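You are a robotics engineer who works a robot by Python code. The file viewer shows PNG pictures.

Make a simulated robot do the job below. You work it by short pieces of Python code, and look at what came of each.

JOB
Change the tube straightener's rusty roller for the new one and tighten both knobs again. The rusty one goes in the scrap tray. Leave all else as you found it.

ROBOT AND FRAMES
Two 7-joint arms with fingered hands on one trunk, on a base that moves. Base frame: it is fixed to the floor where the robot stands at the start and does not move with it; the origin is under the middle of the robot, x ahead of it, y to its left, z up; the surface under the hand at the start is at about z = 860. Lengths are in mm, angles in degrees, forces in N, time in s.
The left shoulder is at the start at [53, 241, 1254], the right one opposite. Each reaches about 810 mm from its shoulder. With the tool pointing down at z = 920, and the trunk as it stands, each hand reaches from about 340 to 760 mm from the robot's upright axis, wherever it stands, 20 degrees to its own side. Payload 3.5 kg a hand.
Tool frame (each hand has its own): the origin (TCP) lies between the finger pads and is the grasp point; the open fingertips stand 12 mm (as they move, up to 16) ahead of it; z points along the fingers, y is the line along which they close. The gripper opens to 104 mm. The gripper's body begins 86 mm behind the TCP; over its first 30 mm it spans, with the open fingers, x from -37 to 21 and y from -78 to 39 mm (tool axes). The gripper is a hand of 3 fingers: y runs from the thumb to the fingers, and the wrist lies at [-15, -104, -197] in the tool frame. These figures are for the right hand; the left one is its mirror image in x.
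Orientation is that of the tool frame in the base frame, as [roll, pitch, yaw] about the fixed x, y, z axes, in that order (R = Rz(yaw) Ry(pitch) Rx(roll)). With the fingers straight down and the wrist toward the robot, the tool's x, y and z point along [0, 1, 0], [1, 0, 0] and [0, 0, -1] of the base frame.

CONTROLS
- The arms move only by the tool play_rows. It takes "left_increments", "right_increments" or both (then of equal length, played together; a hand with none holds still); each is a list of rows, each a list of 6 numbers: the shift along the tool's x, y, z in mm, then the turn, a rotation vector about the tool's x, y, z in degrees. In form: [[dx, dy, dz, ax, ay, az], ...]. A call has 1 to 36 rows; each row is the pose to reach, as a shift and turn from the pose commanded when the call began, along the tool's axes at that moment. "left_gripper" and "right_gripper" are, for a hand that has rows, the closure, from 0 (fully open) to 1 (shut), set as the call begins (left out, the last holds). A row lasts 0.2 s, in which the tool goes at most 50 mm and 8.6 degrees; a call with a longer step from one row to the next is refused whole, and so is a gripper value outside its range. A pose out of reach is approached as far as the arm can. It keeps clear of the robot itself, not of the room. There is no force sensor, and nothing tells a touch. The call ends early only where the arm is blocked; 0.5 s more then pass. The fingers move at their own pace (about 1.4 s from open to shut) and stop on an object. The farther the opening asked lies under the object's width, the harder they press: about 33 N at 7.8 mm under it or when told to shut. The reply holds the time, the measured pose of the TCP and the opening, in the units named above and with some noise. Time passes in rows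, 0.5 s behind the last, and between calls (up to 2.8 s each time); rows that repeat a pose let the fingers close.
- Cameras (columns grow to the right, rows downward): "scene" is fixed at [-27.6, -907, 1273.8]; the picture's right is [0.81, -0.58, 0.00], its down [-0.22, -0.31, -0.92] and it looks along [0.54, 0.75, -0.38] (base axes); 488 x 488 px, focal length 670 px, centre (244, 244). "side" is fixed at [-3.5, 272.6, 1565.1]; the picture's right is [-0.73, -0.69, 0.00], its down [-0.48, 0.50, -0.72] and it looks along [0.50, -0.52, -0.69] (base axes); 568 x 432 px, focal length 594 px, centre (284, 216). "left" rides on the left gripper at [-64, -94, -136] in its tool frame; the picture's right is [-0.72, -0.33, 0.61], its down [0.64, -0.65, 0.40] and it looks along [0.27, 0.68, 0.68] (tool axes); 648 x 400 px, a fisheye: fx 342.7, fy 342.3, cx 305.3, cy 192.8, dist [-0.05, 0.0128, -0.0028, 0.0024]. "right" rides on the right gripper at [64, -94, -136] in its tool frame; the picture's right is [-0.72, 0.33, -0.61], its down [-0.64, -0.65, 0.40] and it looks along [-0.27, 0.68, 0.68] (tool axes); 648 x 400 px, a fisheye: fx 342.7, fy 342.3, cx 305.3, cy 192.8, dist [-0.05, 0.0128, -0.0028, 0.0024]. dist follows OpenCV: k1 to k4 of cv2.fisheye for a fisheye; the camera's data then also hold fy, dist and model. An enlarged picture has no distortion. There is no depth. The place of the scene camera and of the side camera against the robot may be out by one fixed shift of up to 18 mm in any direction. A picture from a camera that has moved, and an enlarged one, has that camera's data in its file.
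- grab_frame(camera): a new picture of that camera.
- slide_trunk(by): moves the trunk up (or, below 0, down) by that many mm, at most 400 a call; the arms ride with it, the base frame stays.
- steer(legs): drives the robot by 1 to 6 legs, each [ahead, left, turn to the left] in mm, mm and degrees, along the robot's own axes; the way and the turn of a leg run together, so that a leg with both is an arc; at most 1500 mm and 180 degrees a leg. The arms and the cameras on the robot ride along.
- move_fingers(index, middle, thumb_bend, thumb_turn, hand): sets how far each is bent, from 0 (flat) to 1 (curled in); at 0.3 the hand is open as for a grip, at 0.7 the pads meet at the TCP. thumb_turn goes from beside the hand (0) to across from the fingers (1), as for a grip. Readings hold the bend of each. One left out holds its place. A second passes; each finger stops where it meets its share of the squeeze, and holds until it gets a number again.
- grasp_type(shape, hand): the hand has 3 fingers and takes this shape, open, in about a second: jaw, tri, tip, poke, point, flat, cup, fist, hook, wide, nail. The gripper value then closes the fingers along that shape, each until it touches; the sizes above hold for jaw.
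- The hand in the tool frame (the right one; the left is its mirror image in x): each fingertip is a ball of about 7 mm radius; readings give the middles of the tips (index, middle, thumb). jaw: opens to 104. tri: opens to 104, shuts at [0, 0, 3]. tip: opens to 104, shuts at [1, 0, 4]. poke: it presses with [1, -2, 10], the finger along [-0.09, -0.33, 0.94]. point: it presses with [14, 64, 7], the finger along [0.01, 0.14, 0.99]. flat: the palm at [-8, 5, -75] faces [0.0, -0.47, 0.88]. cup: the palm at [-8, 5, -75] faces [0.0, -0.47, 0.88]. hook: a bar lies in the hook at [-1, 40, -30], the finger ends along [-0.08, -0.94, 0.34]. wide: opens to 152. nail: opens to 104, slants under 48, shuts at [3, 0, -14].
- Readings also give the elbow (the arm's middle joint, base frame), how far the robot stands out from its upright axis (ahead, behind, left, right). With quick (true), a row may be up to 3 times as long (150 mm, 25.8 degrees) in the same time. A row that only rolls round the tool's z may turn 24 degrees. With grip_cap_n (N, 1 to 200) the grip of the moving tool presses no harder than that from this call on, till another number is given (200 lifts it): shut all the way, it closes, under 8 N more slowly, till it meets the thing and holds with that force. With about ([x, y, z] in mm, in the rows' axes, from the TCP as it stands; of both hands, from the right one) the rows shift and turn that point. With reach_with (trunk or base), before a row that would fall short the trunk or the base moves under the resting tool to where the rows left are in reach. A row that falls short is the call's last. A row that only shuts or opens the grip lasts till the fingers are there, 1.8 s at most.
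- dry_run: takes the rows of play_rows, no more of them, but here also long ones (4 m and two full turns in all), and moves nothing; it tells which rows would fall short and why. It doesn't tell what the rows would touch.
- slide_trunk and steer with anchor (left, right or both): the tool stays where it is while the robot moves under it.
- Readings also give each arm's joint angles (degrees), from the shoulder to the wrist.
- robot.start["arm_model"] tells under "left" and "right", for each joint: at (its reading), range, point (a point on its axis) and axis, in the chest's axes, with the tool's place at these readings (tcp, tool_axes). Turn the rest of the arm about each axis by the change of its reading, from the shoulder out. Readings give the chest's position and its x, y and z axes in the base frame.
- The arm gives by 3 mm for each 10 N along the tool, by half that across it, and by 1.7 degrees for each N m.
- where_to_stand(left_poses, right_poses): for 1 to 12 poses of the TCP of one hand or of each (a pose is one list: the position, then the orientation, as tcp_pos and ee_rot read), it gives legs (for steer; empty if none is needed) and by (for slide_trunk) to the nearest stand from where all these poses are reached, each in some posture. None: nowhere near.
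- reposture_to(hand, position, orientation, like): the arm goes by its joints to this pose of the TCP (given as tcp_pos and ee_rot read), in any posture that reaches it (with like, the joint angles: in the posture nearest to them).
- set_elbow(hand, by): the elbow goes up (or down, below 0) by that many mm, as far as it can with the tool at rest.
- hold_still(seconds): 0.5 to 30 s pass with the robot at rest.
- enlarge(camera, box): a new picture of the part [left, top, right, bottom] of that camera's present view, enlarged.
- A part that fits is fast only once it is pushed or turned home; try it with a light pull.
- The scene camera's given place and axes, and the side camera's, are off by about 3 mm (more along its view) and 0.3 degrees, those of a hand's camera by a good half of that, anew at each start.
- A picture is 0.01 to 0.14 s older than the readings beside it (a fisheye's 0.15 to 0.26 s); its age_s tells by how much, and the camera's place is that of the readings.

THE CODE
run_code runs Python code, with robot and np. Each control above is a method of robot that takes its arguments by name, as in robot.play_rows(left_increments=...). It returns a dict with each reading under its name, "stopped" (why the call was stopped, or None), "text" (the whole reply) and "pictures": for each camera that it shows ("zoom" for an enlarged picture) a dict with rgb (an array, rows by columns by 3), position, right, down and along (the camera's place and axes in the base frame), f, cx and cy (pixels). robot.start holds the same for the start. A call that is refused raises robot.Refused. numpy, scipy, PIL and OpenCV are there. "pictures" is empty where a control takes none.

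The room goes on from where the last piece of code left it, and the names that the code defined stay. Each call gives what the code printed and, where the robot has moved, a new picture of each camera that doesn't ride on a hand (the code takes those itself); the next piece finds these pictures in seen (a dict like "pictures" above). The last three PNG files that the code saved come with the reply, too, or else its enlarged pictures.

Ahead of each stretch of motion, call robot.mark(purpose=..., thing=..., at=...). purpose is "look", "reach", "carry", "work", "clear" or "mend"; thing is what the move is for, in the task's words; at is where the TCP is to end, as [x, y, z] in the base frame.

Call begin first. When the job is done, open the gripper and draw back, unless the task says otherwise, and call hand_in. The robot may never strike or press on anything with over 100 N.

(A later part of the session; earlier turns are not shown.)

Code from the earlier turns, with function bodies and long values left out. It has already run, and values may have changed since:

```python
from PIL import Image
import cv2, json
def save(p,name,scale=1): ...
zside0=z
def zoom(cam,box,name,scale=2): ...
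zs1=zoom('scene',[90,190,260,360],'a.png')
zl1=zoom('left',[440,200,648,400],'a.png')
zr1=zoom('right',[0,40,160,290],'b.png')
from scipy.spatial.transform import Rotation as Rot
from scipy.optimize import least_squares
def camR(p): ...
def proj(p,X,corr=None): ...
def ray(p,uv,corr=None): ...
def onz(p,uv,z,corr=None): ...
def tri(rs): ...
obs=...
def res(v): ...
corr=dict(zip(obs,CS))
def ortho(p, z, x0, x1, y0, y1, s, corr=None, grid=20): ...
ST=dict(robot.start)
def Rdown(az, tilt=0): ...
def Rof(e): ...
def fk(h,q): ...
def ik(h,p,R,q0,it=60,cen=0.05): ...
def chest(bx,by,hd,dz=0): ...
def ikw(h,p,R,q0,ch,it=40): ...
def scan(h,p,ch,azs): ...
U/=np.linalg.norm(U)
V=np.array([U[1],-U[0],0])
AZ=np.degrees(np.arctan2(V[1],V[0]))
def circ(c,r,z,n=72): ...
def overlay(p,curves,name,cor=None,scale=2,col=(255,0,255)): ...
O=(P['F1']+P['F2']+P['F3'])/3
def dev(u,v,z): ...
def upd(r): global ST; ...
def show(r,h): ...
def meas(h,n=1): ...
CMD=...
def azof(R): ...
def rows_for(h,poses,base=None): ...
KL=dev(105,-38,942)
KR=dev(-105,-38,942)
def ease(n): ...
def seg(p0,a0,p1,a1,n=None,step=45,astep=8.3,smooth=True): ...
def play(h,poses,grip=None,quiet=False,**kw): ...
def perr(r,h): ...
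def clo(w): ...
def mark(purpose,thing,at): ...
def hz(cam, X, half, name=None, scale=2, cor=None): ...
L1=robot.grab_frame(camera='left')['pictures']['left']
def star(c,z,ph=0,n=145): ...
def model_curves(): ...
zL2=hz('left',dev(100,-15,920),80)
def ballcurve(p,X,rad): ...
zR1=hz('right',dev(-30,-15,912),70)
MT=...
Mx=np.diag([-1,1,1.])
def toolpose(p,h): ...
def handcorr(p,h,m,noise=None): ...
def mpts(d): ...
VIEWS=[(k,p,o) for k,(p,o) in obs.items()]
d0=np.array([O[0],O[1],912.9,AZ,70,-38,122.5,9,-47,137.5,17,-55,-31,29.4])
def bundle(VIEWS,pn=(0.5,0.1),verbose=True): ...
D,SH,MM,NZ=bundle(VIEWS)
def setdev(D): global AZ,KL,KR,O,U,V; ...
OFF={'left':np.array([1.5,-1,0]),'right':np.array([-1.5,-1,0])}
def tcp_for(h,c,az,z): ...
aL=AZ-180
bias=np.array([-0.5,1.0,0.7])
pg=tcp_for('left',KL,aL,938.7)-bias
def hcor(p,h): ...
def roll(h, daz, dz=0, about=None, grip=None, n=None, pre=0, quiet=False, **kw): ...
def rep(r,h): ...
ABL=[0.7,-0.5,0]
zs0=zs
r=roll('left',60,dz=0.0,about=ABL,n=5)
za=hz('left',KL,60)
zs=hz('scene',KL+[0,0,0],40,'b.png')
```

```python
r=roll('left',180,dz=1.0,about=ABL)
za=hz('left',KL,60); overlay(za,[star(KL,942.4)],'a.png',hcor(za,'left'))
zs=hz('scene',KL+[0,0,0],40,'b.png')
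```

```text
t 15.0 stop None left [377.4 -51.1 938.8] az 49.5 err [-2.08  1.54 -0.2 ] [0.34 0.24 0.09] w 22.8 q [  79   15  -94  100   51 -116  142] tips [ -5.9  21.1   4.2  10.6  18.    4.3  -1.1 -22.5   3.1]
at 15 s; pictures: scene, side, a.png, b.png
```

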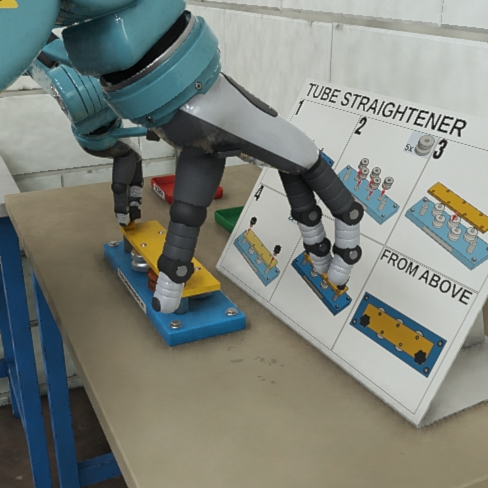

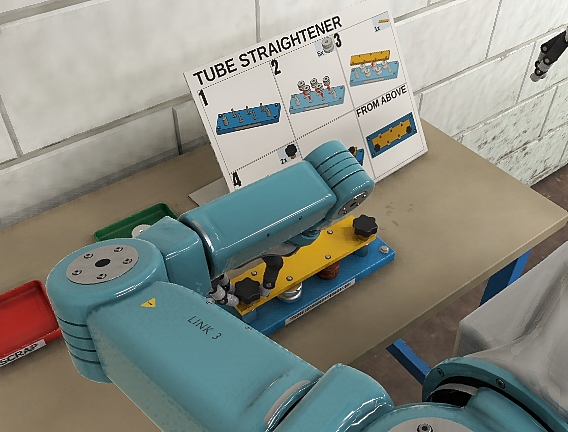

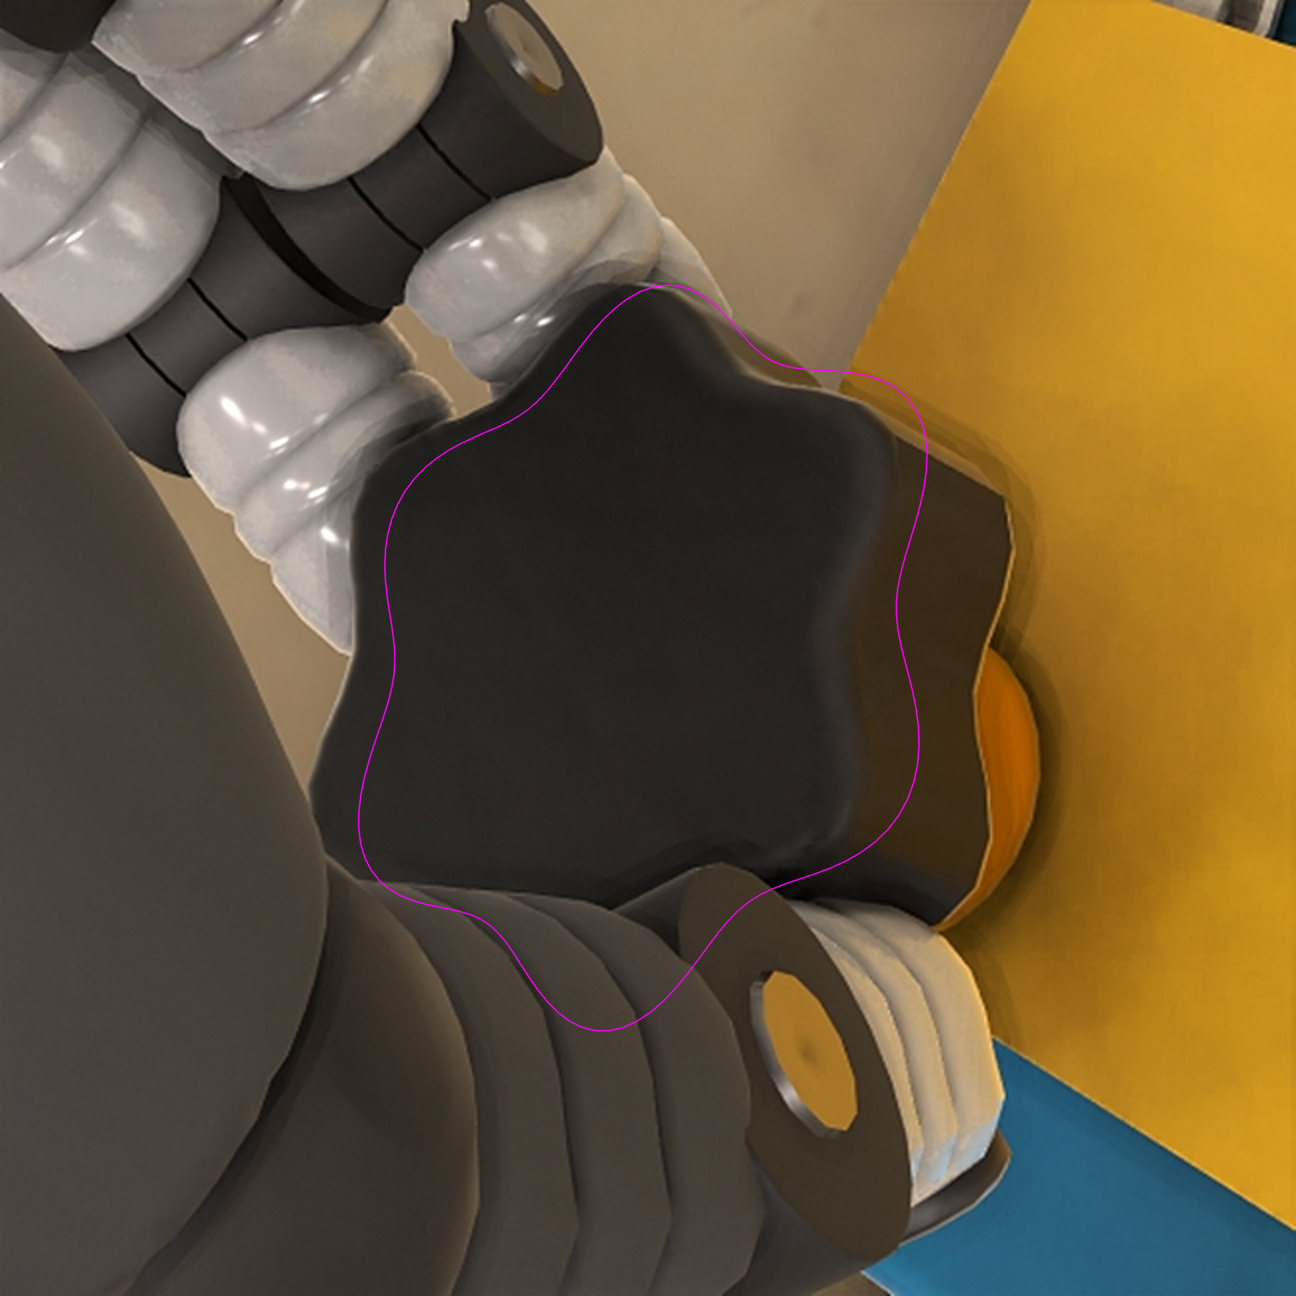

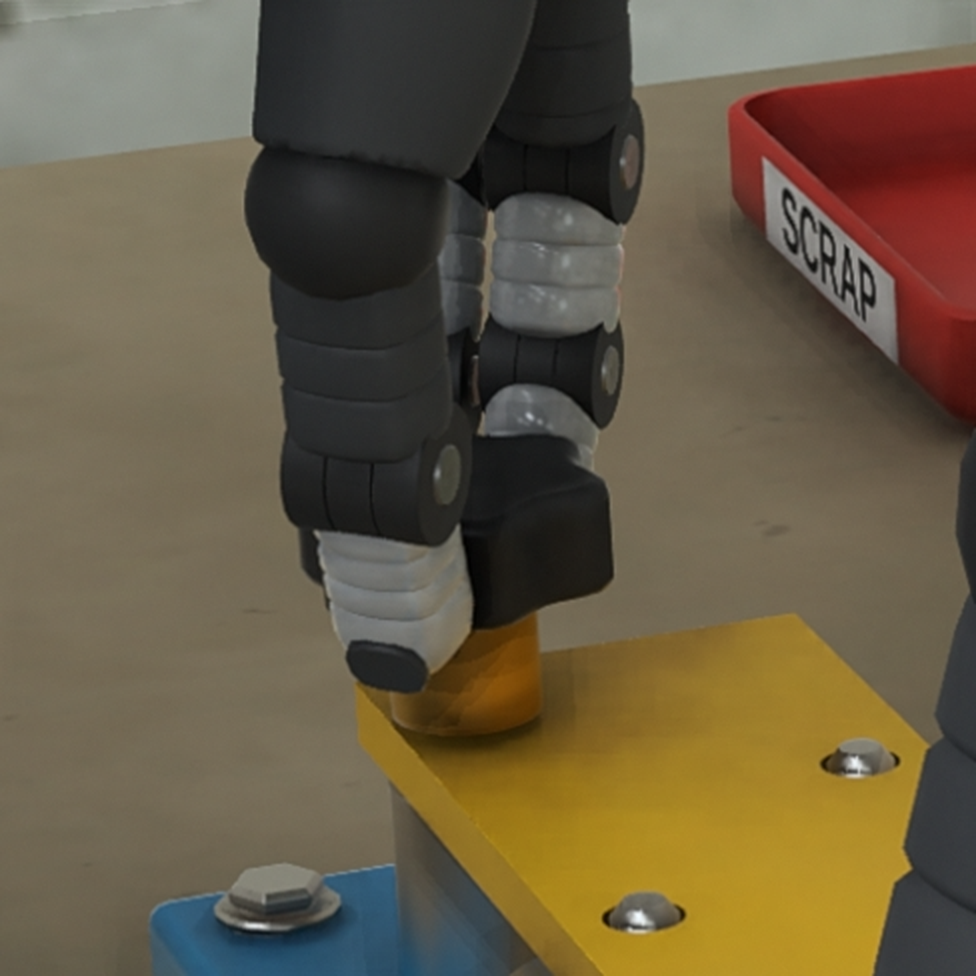

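```python
OFF={'left':np.array([-0.7,-0.5,0]),'right':np.array([0.7,-0.5,0])}
def goto_roll(h,c,az0,az1,z,grip=None,pre=1,n=None,**kw):
    # roll from az0 to az1 about the knob's axis, ending with the tool point OFF on axis c at height z
    p0,R0_=CMD[h]; ab=OFF[h]
    if n is None: n=max(2,int(np.ceil(abs(az1-az0)/23.5/0.75)))
    ss=ease(n) if n>2 else np.linspace(0,1,n+1)[1:]
    d=R0_.T@(np.array([c[0],c[1],z])-(p0+R0_@ab))
    rows=[[0.]*6]*pre+[[float(d[0]*s),float(d[1]*s),float(d[2]*s),0.,0.,float(-(az1-az0)*s)] for s in ss]
    args={h+'_increments':rows,'about':[float(x) for x in ab]}
    if grip is not None: args[h+'_gripper']=float(grip)
    r=upd(robot.play_rows(**args,**kw))
    R2=R0_@Rot.from_euler('z',-(az1-az0),degrees=True).as_matrix()
    CMD[h]=(np.array([c[0],c[1],z])-R2@ab,R2); rep(r,h); return r
KLc=np.array([378.4,-52.3])
def strip(zs_list,name,crop=(120,190,370,410),k=2):
    ims=[cv2.resize(np.asarray(z['rgb'])[crop[1]:crop[3],crop[0]:crop[2]].astype(np.uint8),None,fx=k,fy=k,interpolation=cv2.INTER_CUBIC) for z in zs_list]
    im=np.hstack(ims)
    for y in range(0,im.shape[0],40): cv2.line(im,(0,y),(12,y),(255,0,255),1); cv2.putText(im,str(y),(14,y+4),0,0.35,(255,0,255),1)
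    Image.fromarray(im).save(name)
def bushz(z,c,cor,guess=913):
    # height of the bush's lower rim from the brightness step along its near arc
    im=np.asarray(z['rgb']).astype(np.float32); out=[]
    d=np.array(z['position'])[:2]-c[:2]; a0=np.arctan2(d[1],d[0]); aa=a0+np.radians(np.linspace(-35,35,15))
    hs=np.arange(909,935,0.1)
    for hh in hs:
        uv=proj(z,np.c_[c[0]+9*np.cos(aa),c[1]+9*np.sin(aa),np.full(15,hh)],cor).astype(np.float32)-0.5
        out.append(cv2.remap(im,uv[None,:,0],uv[None,:,1],cv2.INTER_LINEAR)[0].mean(0))
    return hs,np.array(out)
SK=[zs0,zs]
zk_=940.0
goto_roll('left',KLc,AZ+60,AZ-180,zk_+0.7,grip=clo(50))
za=hz('left',KL,60); overlay(za,[star(KL,943.2)],'a.png',hcor(za,'left'))
zo=hz('scene',KL,40)
r=goto_roll('left',KLc,AZ-180,AZ+60,zk_+0.7+2.8,grip=clo(18))
SK.append(hz('scene',KL,40)); strip([zs0,zo,SK[-1]],'b.png')
```

```text
t 19.9 stop None left [378.1 -52.1 941.6] az 169.6 err [0.32 0.8  0.9 ] [-0.14  0.33  0.19] w 51.1 q [  89   10 -103   57  119 -100 -134] tips [ -5.6  31.7   4.   11.4  32.5   3.6  -0.4 -32.5   2.9]
t 24.7 stop None left [376.1 -51.2 943. ] az 49.4 err [-2.09  0.26 -0.5 ] [ 0.13  0.15 -0.01] w 24.5 q [  91   13 -107  101   64 -106  149] tips [ -9.2  20.6   4.2  11.1  19.1   3.3   0.1 -22.3   3.1]
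at 25 s; pictures: scene, side, a.png, b.png
```

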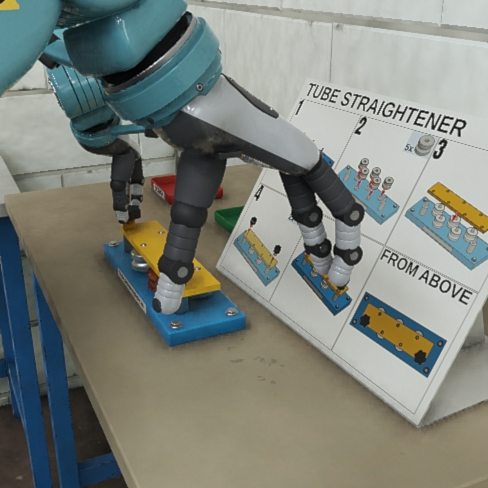

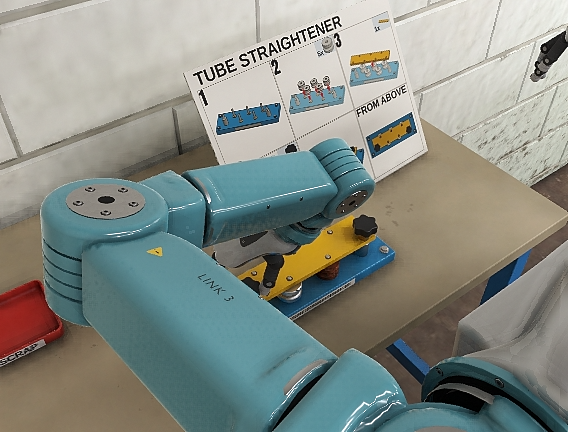

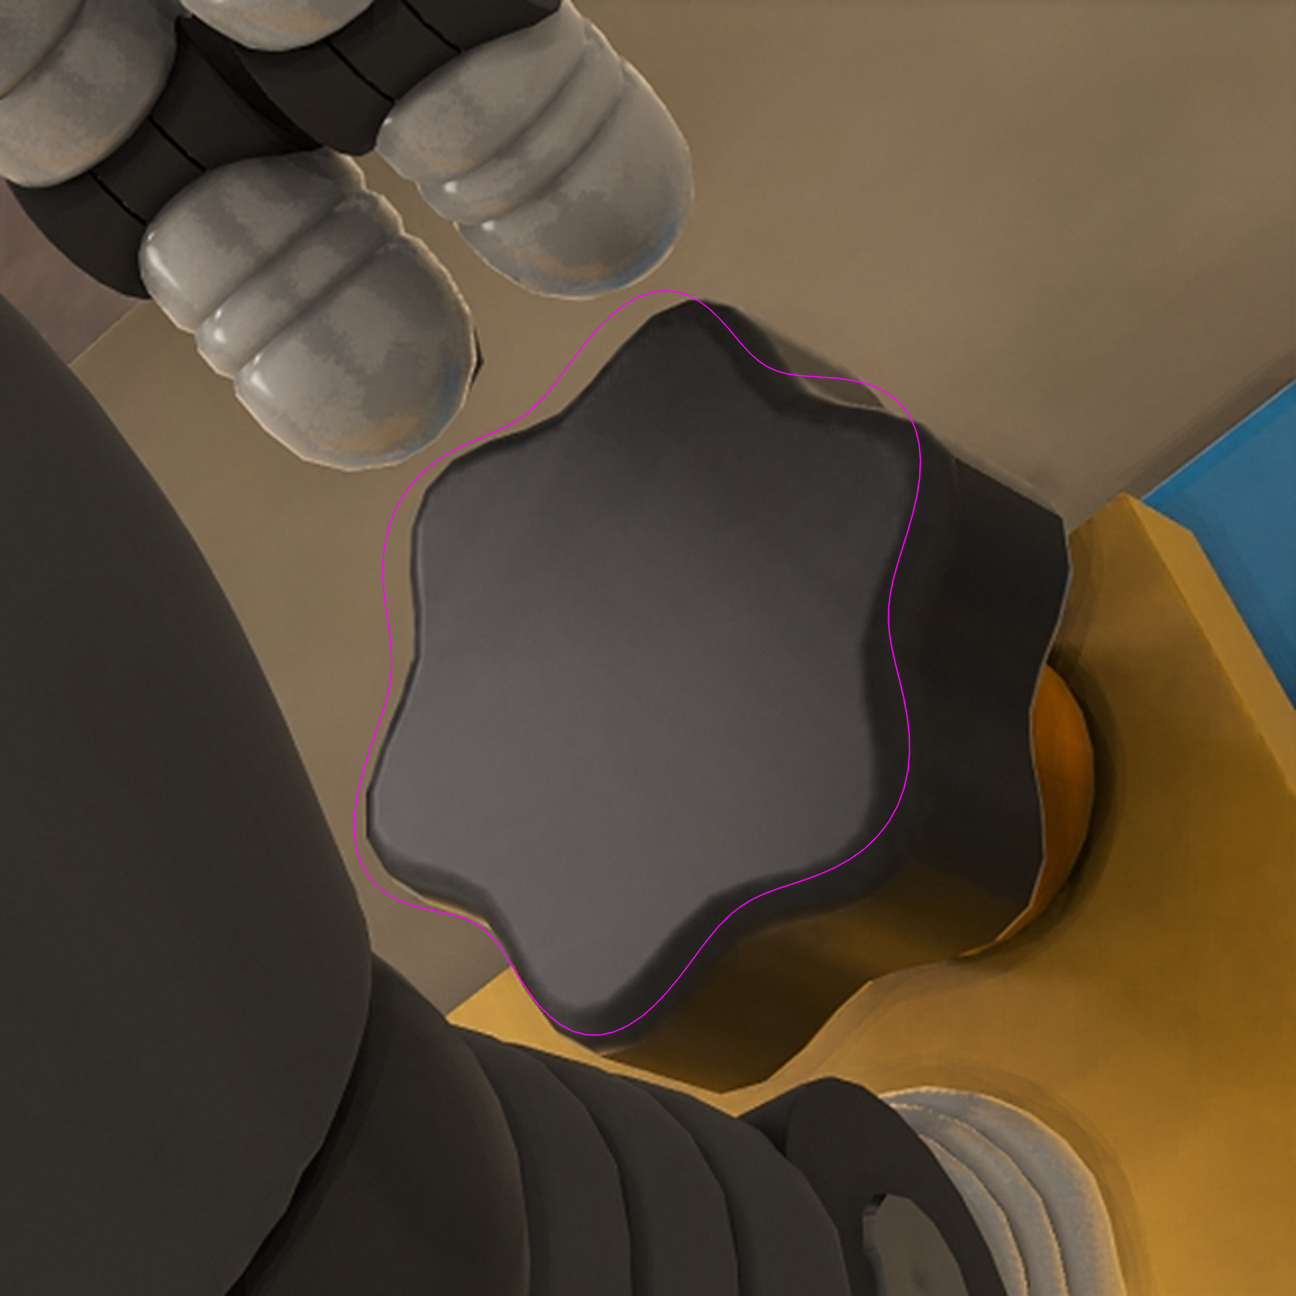

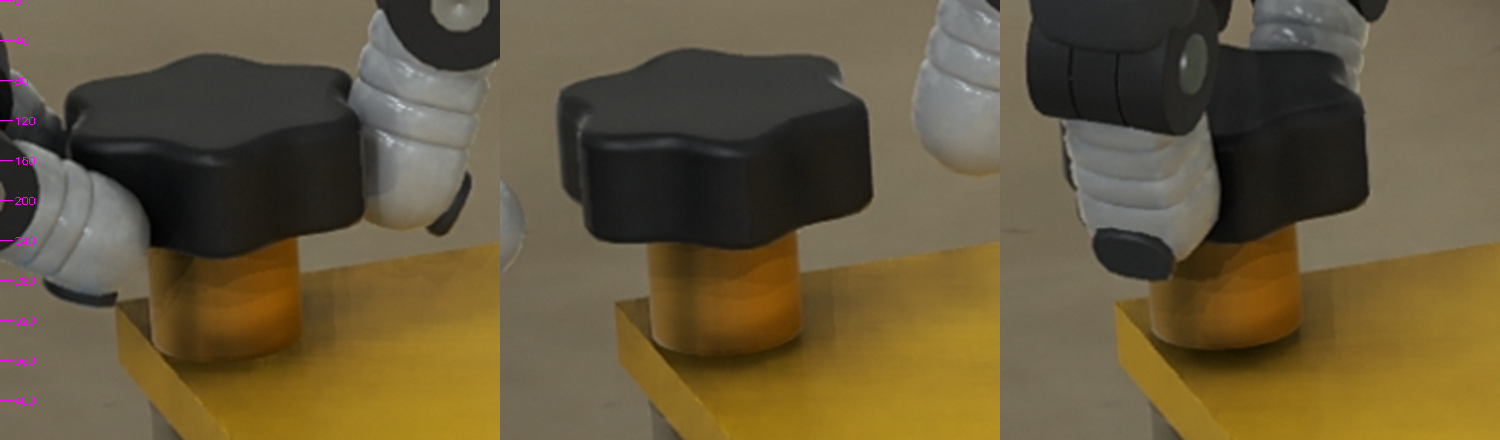

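```python
def rim(z,c,cor,lo=911,hi=930):
    hs,v=bushz(z,c,cor); g=v[:,0]  # red channel: dark gap below, brass above
    d=np.gradient(cv2.GaussianBlur(g.reshape(-1,1),(1,7),0).ravel())
    m=(hs>lo)&(hs<hi); i=np.argmax(np.where(m,d,-9)); return round(float(hs[i]),2),round(float(d[i]),2)
for z in SK+[zo]: print(rim(z,KL,corr['scene']))
def goto_roll(h,c,az0,az1,z,grip=None,pre=2,n=None,**kw):
    p0,R0_=CMD[h]; ab=OFF[h]; A=abs(az1-az0)
    # speed ramps: creeping rows while the fingers move, then up to 23.5 deg a row
    st=[0.6,1.2,2.5][3-pre:] if pre else []
    ramp=[7,15]; tail=[15,7,2]
    rest=A-sum(st)-sum(ramp)-sum(tail)
    if rest>10:
        m=int(np.ceil(rest/23.5)); st=st+ramp+[rest/m]*m+tail
    else:
        m=max(3,int(np.ceil(A/8))); st=st+list(np.diff(np.r_[0,ease(m)])*(A-sum(st)))
    ss=np.cumsum(st)/A
    d=R0_.T@(np.array([c[0],c[1],z])-(p0+R0_@ab))
    rows=[[float(d[0]*s),float(d[1]*s),float(d[2]*s),0.,0.,float(-(az1-az0)*s)] for s in ss]
    args={h+'_increments':rows,'about':[float(x) for x in ab]}
    if grip is not None: args[h+'_gripper']=float(grip)
    r=upd(robot.play_rows(**args,**kw))
    R2=R0_@Rot.from_euler('z',-(az1-az0),degrees=True).as_matrix()
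    CMD[h]=(np.array([c[0],c[1],z])-R2@ab,R2); rep(r,h); return r
nL=2
def cycleL():
    global nL
    h0=nL*0.83
    goto_roll('left',KLc,AZ+60,AZ-180,939.5+h0,grip=clo(48),pre=2)
    zo=hz('scene',KL,40)
    goto_roll('left',KLc,AZ-180,AZ+60,939.5+h0+2.8,grip=clo(18),pre=3)
    nL+=1; z=hz('scene',KL,40); SK.append(z)
    print(nL,'rim open',rim(zo,KL,corr['scene']),'after',rim(z,KL,corr['scene']))
    return zo,z
zo,z=cycleL(); strip([SK[-2],zo,z],'b.png')
```

```text
(913.6, 1.49)
(913.8, 3.85)
(914.6, 6.57)
(913.9, 3.28)
t 29.1 stop None left [377.4 -52.8 942.8] az 169.6 err [-0.38  0.1   1.64] [-0.04  0.31  0.19] w 48.0 q [  89    9 -104   57  120 -100 -134] tips [ -5.8  31.6   3.9  10.8  31.3   3.8   0.1 -32.6   3. ]
t 33.4 stop None left [376.3 -50.6 943.8] az 49.6 err [-1.89  0.86 -0.16] [-0.43  0.11  0.19] w 24.1 q [  91   14 -107  101   64 -105  149] tips [ -6.4  21.4   5.6  10.7  17.    2.6  -0.7 -21.6   3.4]
3 rim open (914.6, 6.47) after (915.4, 9.57)
at 33 s; pictures: scene, side, b.png
```

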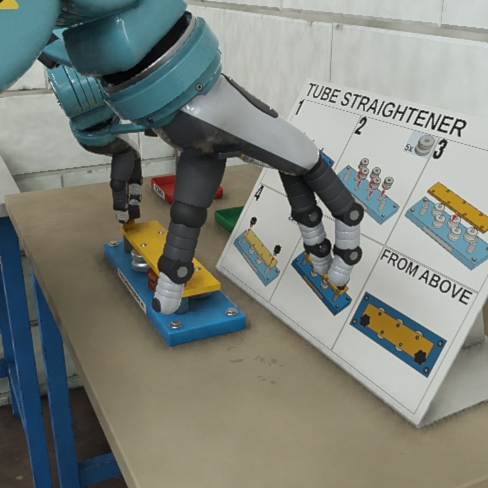

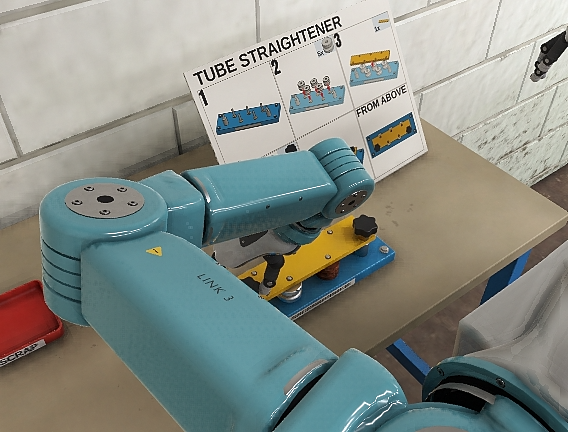

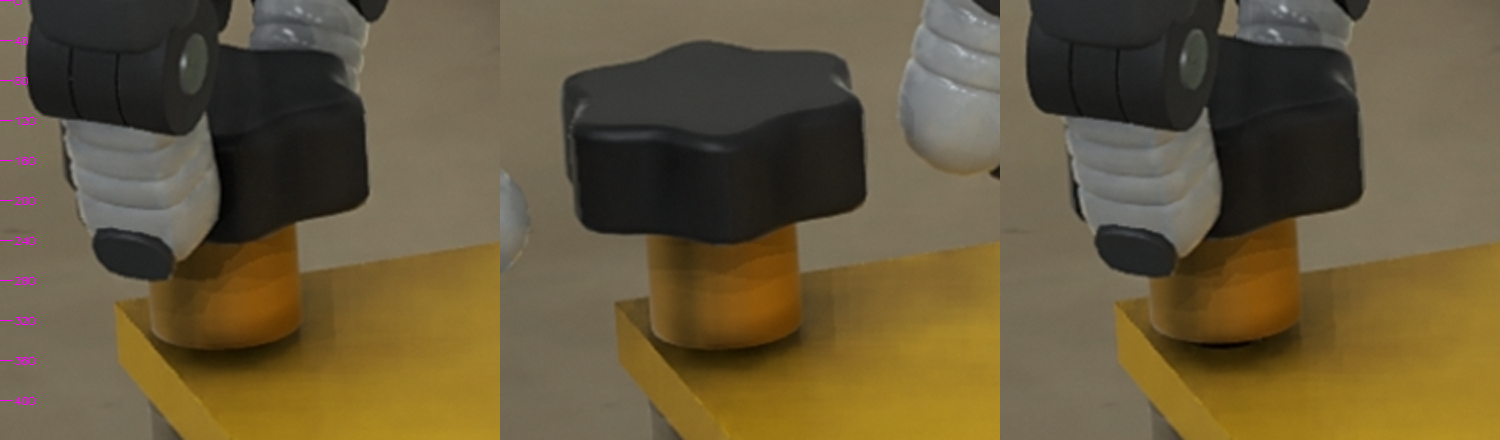

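```python
last=rim(SK[-1],KL,corr['scene'])[0]
for i in range(4):
    zo,z=cycleL(); now=rim(z,KL,corr['scene'])[0]
    if abs(now-last-0.83)>0.35 or ST['stopped']: break
    last=now
strip([SK[-2],zo,z],'b.png')
```

```text
t 38.1 stop None left [378.2 -52.4 943.9] az 169.4 err [0.42 0.5  1.91] [-0.08  0.12 -0.01] w 49.2 q [  90   10 -105   57  121 -100 -134] tips [ -5.5  31.3   3.9  10.5  30.4   3.    0.  -31.6   3.2]
t 42.5 stop None left [376.5 -51.1 944.6] az 49.6 err [-1.69  0.36 -0.19] [0.27 0.16 0.19] w 23.9 q [  92   13 -107  101   64 -105  150] tips [ -5.9  21.1   4.1  11.2  16.5   3.1  -1.3 -22.6   2.6]
4 rim open (915.4, 9.76) after (916.2, 10.76)
t 47.1 stop None left [378.  -51.6 943.5] az 169.4 err [0.22 1.3  0.68] [ 0.04  0.2  -0.01] w 47.5 q [  89    9 -104   57  120 -100 -134] tips [ -6.9  31.4   4.   11.7  31.    4.4  -0.5 -32.3   2.9]
t 51.5 stop None left [376.  -50.4 944.4] az 49.5 err [-2.19  1.06 -1.22] [-0.07 -0.08  0.09] w 23.2 q [  92   13 -107  101   64 -105  150] tips [ -6.3  20.5   5.   11.7  16.9   3.2   0.2 -23.5   3.1]
5 rim open (916.2, 10.99) after (917.1, 11.87)
t 56.3 stop None left [377.5 -53.3 945.4] az 169.5 err [-0.28 -0.4   1.75] [0.13 0.18 0.09] w 48.5 q [  89    9 -104   57  120 -100 -134] tips [ -6.6  31.6   4.   11.1  31.2   4.5  -0.2 -31.8   2.7]
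t 60.3 stop None left [376.8 -51.5 946.4] az 49.1 err [-1.39 -0.04 -0.05] [-0.14 -0.01 -0.31] w 24.5 q [  90   14 -105  101   62 -107  148] tips [ -7.9  20.7   4.   10.9  18.3   2.9   0.1 -22.    3.4]
6 rim open (917.1, 12.08) after (917.9, 10.64)
t 64.7 stop None left [377.3 -52.1 944.4] az 169.5 err [-0.48  0.8  -0.08] [-0.14  0.33  0.09] w 48.8 q [  89   10 -104   57  120 -100 -134] tips [ -6.   30.4   4.5  11.   31.8   4.   -0.8 -32.7   2.8]
t 69.0 stop None left [377.2 -51.2 948.7] az 49.6 err [-0.99  0.26  1.42] [-0.01  0.14  0.19] w 22.3 q [  91   14 -106  101   64 -106  149] tips [ -9.   18.6   4.5  10.   17.2   2.8   2.8 -22.5   3.6]
7 rim open (917.9, 10.73) after (920.0, 8.59)
at 69 s; pictures: scene, side, b.png
```

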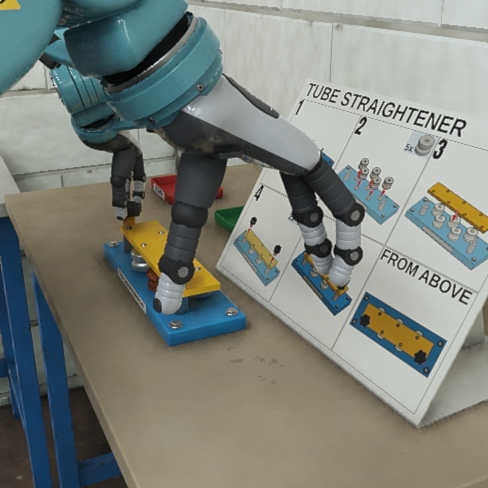

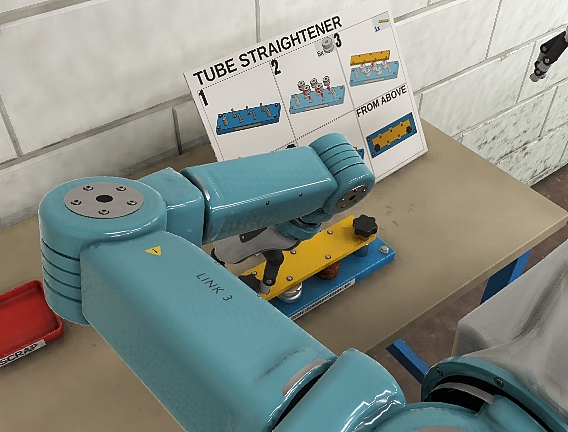

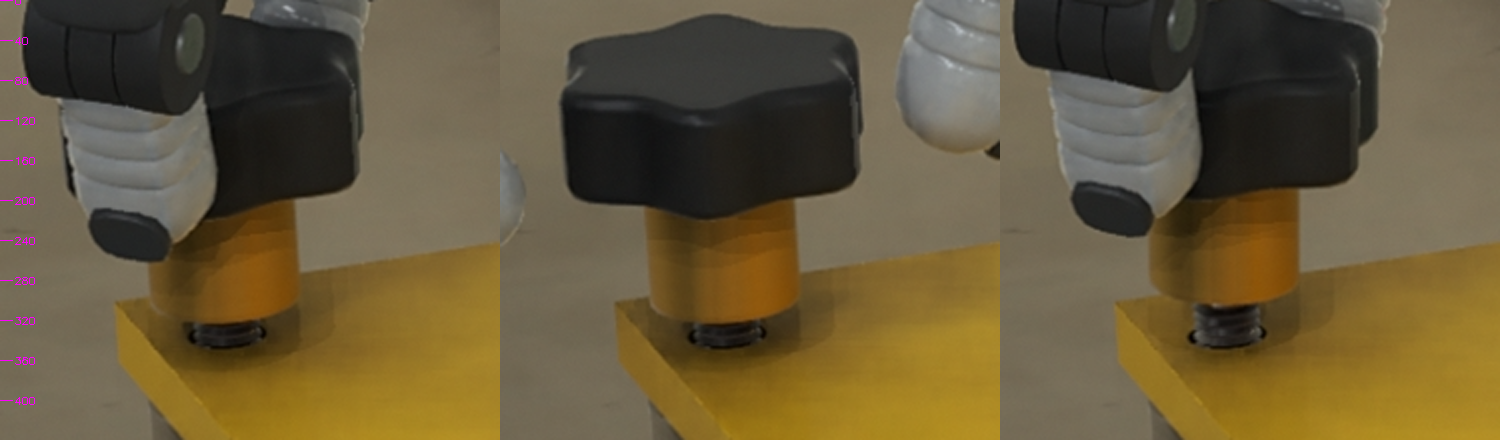

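```python
def path(pts,azs,step=40,astep=8.0,nmin=3):
    # smooth path through waypoints (rounded corners), eased in time
    pts=np.array(pts,float); azs=np.array(azs,float)
    Q=np.c_[pts,azs*step/astep]
    for _ in range(3):
        if len(Q)<3: break
        N=[Q[0]]
        for i in range(len(Q)-1):
            a,b=Q[i],Q[i+1]
            if i>0: N.append(0.75*a+0.25*b)
            if i<len(Q)-2: N.append(0.25*a+0.75*b)
        N.append(Q[-1]); Q=np.array(N)
    dl=np.maximum(np.linalg.norm(np.diff(Q[:,:3],axis=0),axis=1),np.abs(np.diff(Q[:,3]))); s=np.r_[0,np.cumsum(dl)]
    n=max(nmin,int(np.ceil(s[-1]/step/0.75)))
    t=ease(n)*s[-1]
    W=np.array([np.interp(t,s,Q[:,k]) for k in range(4)]).T
    return [(w[:3],Rdown(w[3]*astep/step)) for w in W]
aH=AZ+60
pL_free=CMD['left'][0].copy(); print(pL_free)
SPOT_L=dev(210,-38,0)
pset=tcp_for('left',SPOT_L,aH,887.0)
mark('carry','left knob',pset)
p0=CMD['left'][0]
poses=[(p0+[0,0,3],Rdown(aH))]+path([p0+[0,0,3],p0+[0,0,28],np.r_[pset[:2],p0[2]+22],pset+[0,0,12]],[aH]*4,step=30)
print(robot.dry_run(left_increments=rows_for('left',poses))['text'][:200])
r=play('left',poses); print(r['left_fingertips'])
zs=hz('scene',np.r_[SPOT_L[:2],890],40,'a.png')
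za=hz('left',np.r_[SPOT_L[:2],895],70,'b.png')
zst=hz('scene',KL-[0,0,20],25,'c.png')
```

```text
[378.19 -51.46 947.28]
every row is in reach
left fingertips at the last pose, as now bent (base frame): [[416.0, 60.0, 896.0], [399.0, 72.0, 897.0], [380.0, 37.0, 897.0]]
t 71.4 stop None left [397.8  53.2 900. ] az 49.5 err [0.49 1.7  1.  ] [-0.01  0.14  0.09] w 23.5 q [  93   29 -118  109   56  -94  147]
[[-7.6, 20.3, 3.5], [10.0, 17.2, 2.8], [1.5, -22.9, 2.9]]
at 71 s; pictures: scene, side, a.png, b.png, c.png
```

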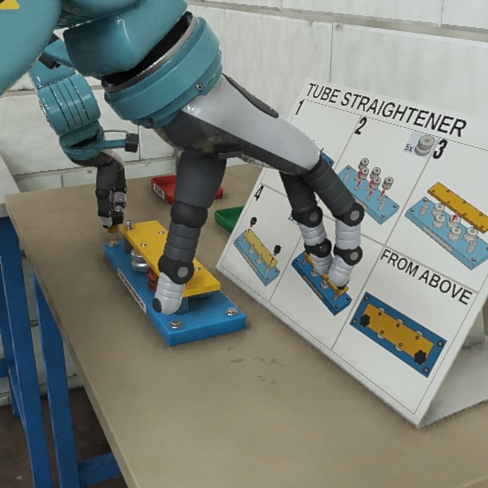

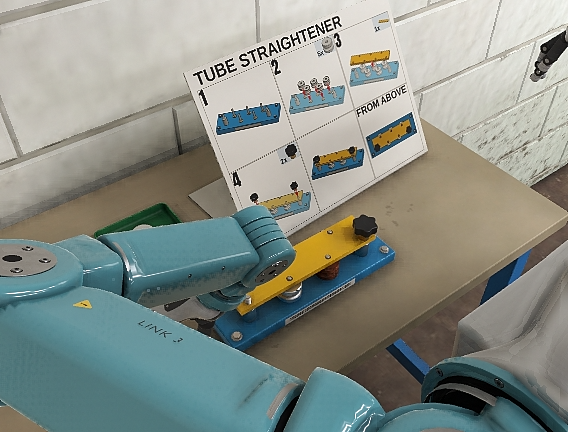

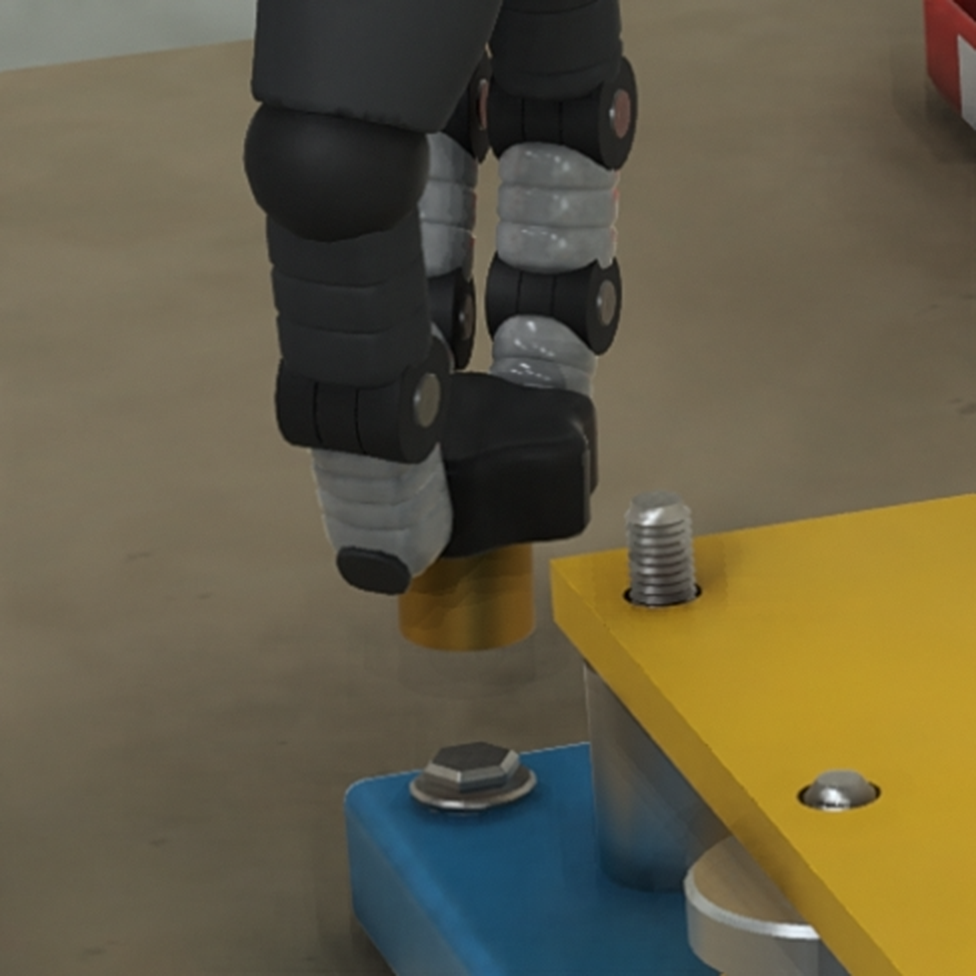

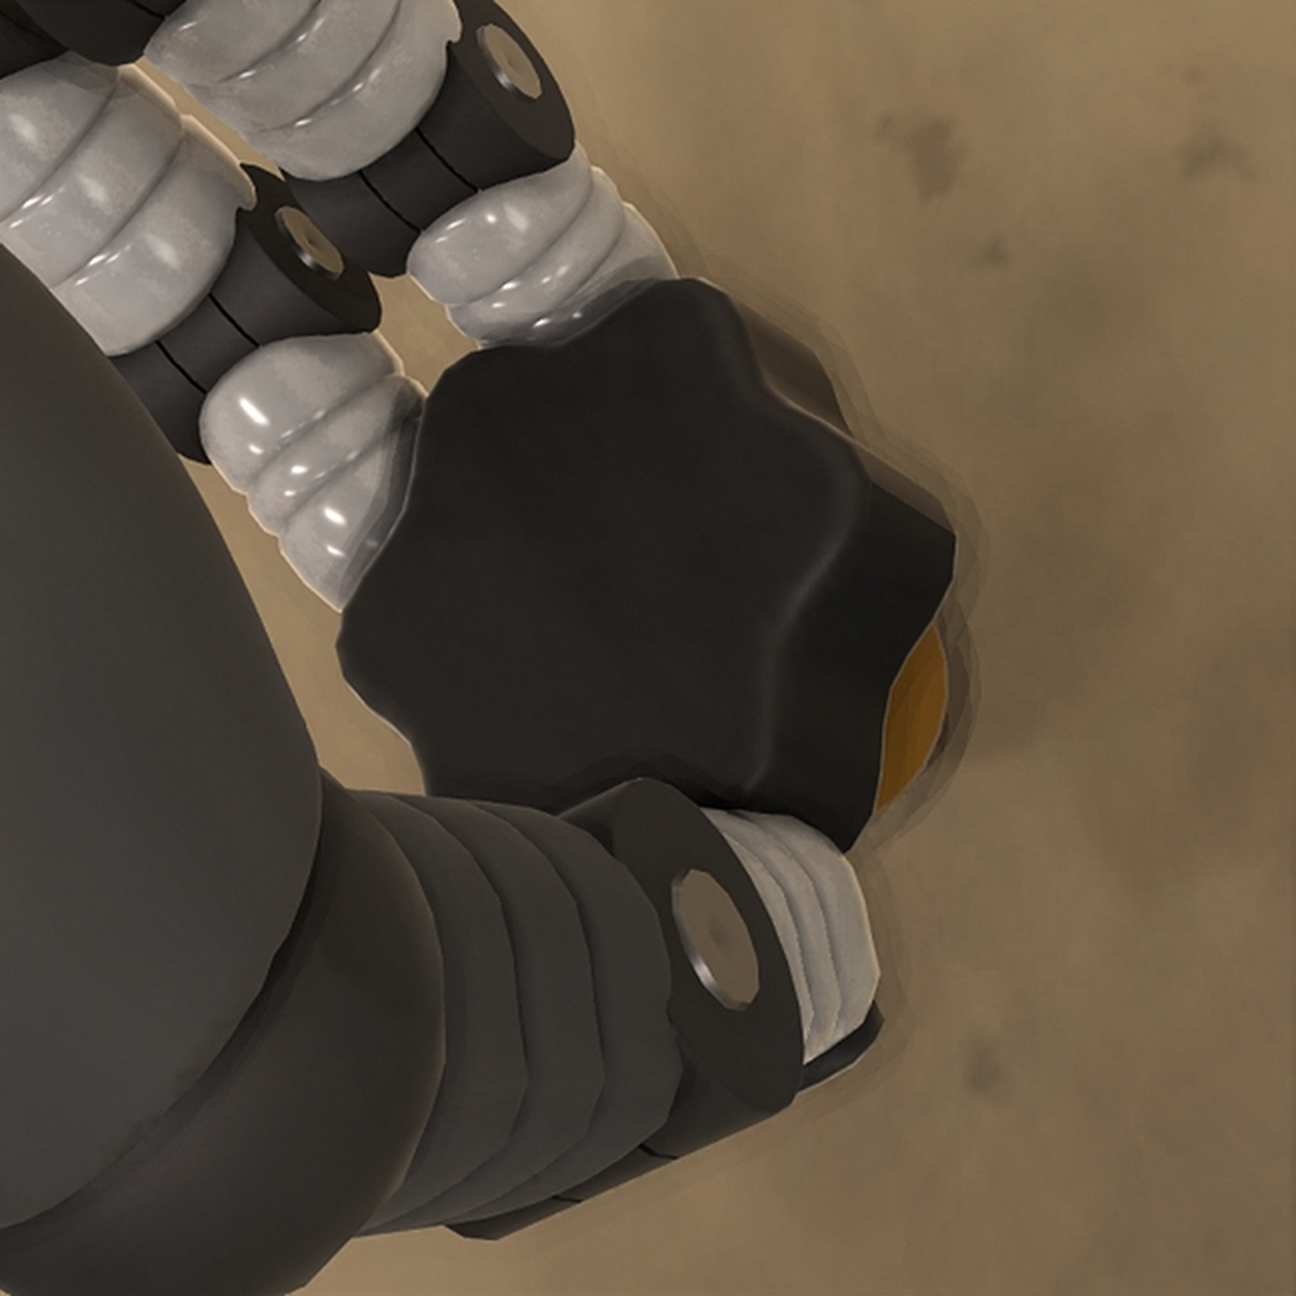

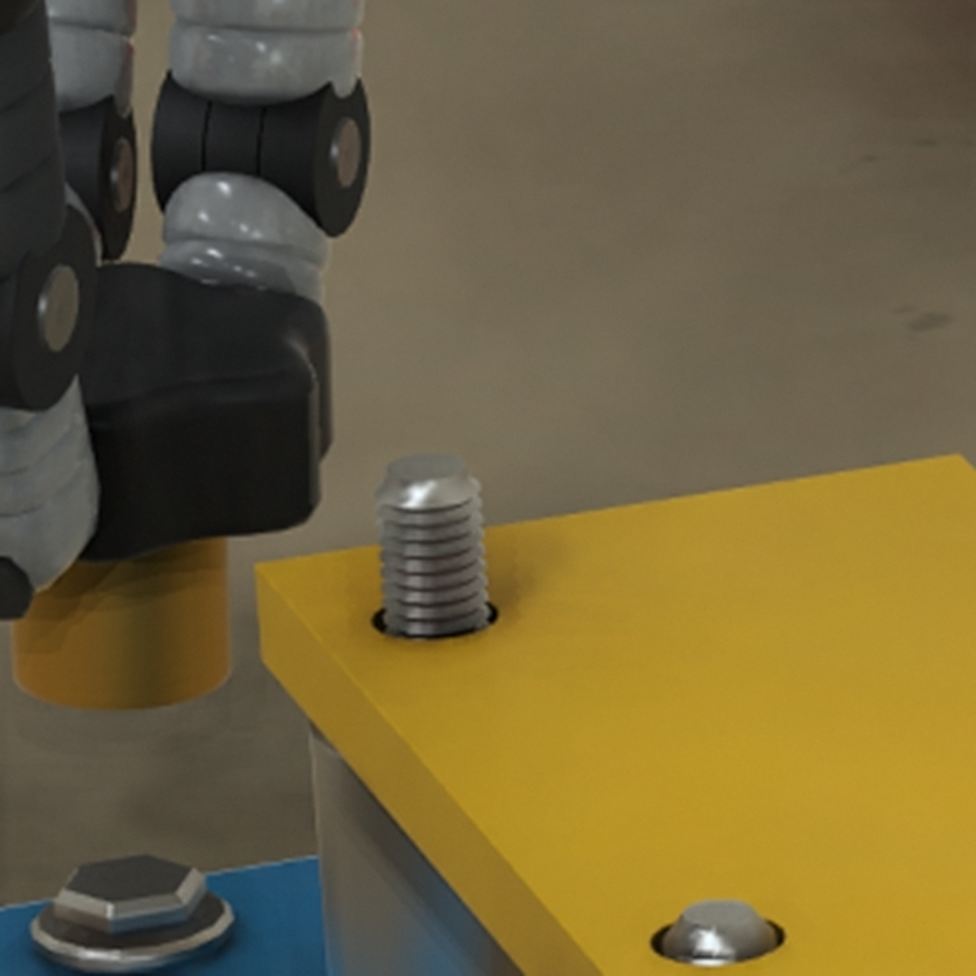

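```python
def z_at(p,uv,xy,cor):  # height at which the pixel's ray passes the vertical through xy
    c,d=ray(p,uv,cor); t=((np.array(xy[:2])-c[:2])@d[:2])/(d[:2]@d[:2]); X=c+t*d
    return X[2],np.cross(d[:2]/np.linalg.norm(d[:2]),X[:2]-np.array(xy[:2]))
print('stud top',z_at(zst,(428/2,466/2),KL,corr['scene']))
print('bush bottom centre',z_at(zs,(468/2,625/2),SPOT_L+[0.3,1,0],corr['scene']))
# table height from the base plate's corner (top and bottom) in the scene picture
ct=onz(zs1,(455/2,826/2),878,corr['scene']); print(ct,z_at(zs1,(460/2,897/2),ct,corr['scene']))
print(tri([ray(zs1,(722/2,446/2),corr['scene']),ray(zside0,(365/2,312/2),corr['side']),ray(zl1,(481/2,156/2),hcor(zl1,'left')),ray(zr1,(542/2,358/2),hcor(zr1,'right'))]))
```

```text
stud top (np.float64(925.1163484939352), array(-0.22))
bush bottom centre (np.float64(871.4820786998935), array(-1.51))
[ 300.96 -299.94  878.  ] (np.float64(861.554386155912), array(-0.28))
(array([ 465.18, -149.35,  862.95]), [np.float64(0.6346237231643034), np.float64(0.09882213857299729), np.float64(0.536047066408658), np.float64(0.9114698217765802)])
at 71 s; pictures: none, as the robot has not moved
```

```python
r=play('left',seg(CMD['left'][0],aH,pset,aH,n=4))
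zs=hz('scene',np.r_[SPOT_L[:2],890],40)
tipsLset=np.array(r['left_fingertips']); 
WAIT_L=dev(190,-38,1010)
mark('clear','left knob',WAIT_L)
r=play('left',[(pset+[0,0,0.2*i],Rdown(aH)) for i in (1,2,3)]+seg(pset+[0,0,.6],aH,pset+[0,0,30],aH,n=3),grip=clo(56))
zs2=hz('scene',np.r_[SPOT_L[:2],890],40)
strip([zs,zs2],'a.png',crop=(120,150,370,400))
zLk1=hz('left',np.r_[SPOT_L[:2],885],60,'b.png')
```

```text
t 72.6 stop None left [397.1  51.8 886.4] az 49.5 err [-0.21  0.3  -0.6 ] [-0.08  0.07  0.09] w 24.0 q [  91   28 -118  108   55  -93  148]
t 75.2 stop None left [396.2  51.3 916.2] az 49.5 err [-1.11 -0.2  -0.8 ] [-0.08  0.07  0.09] w 54.7 q [  95   30 -117  111   58  -95  147]
at 75 s; pictures: scene, side, a.png, b.png
```

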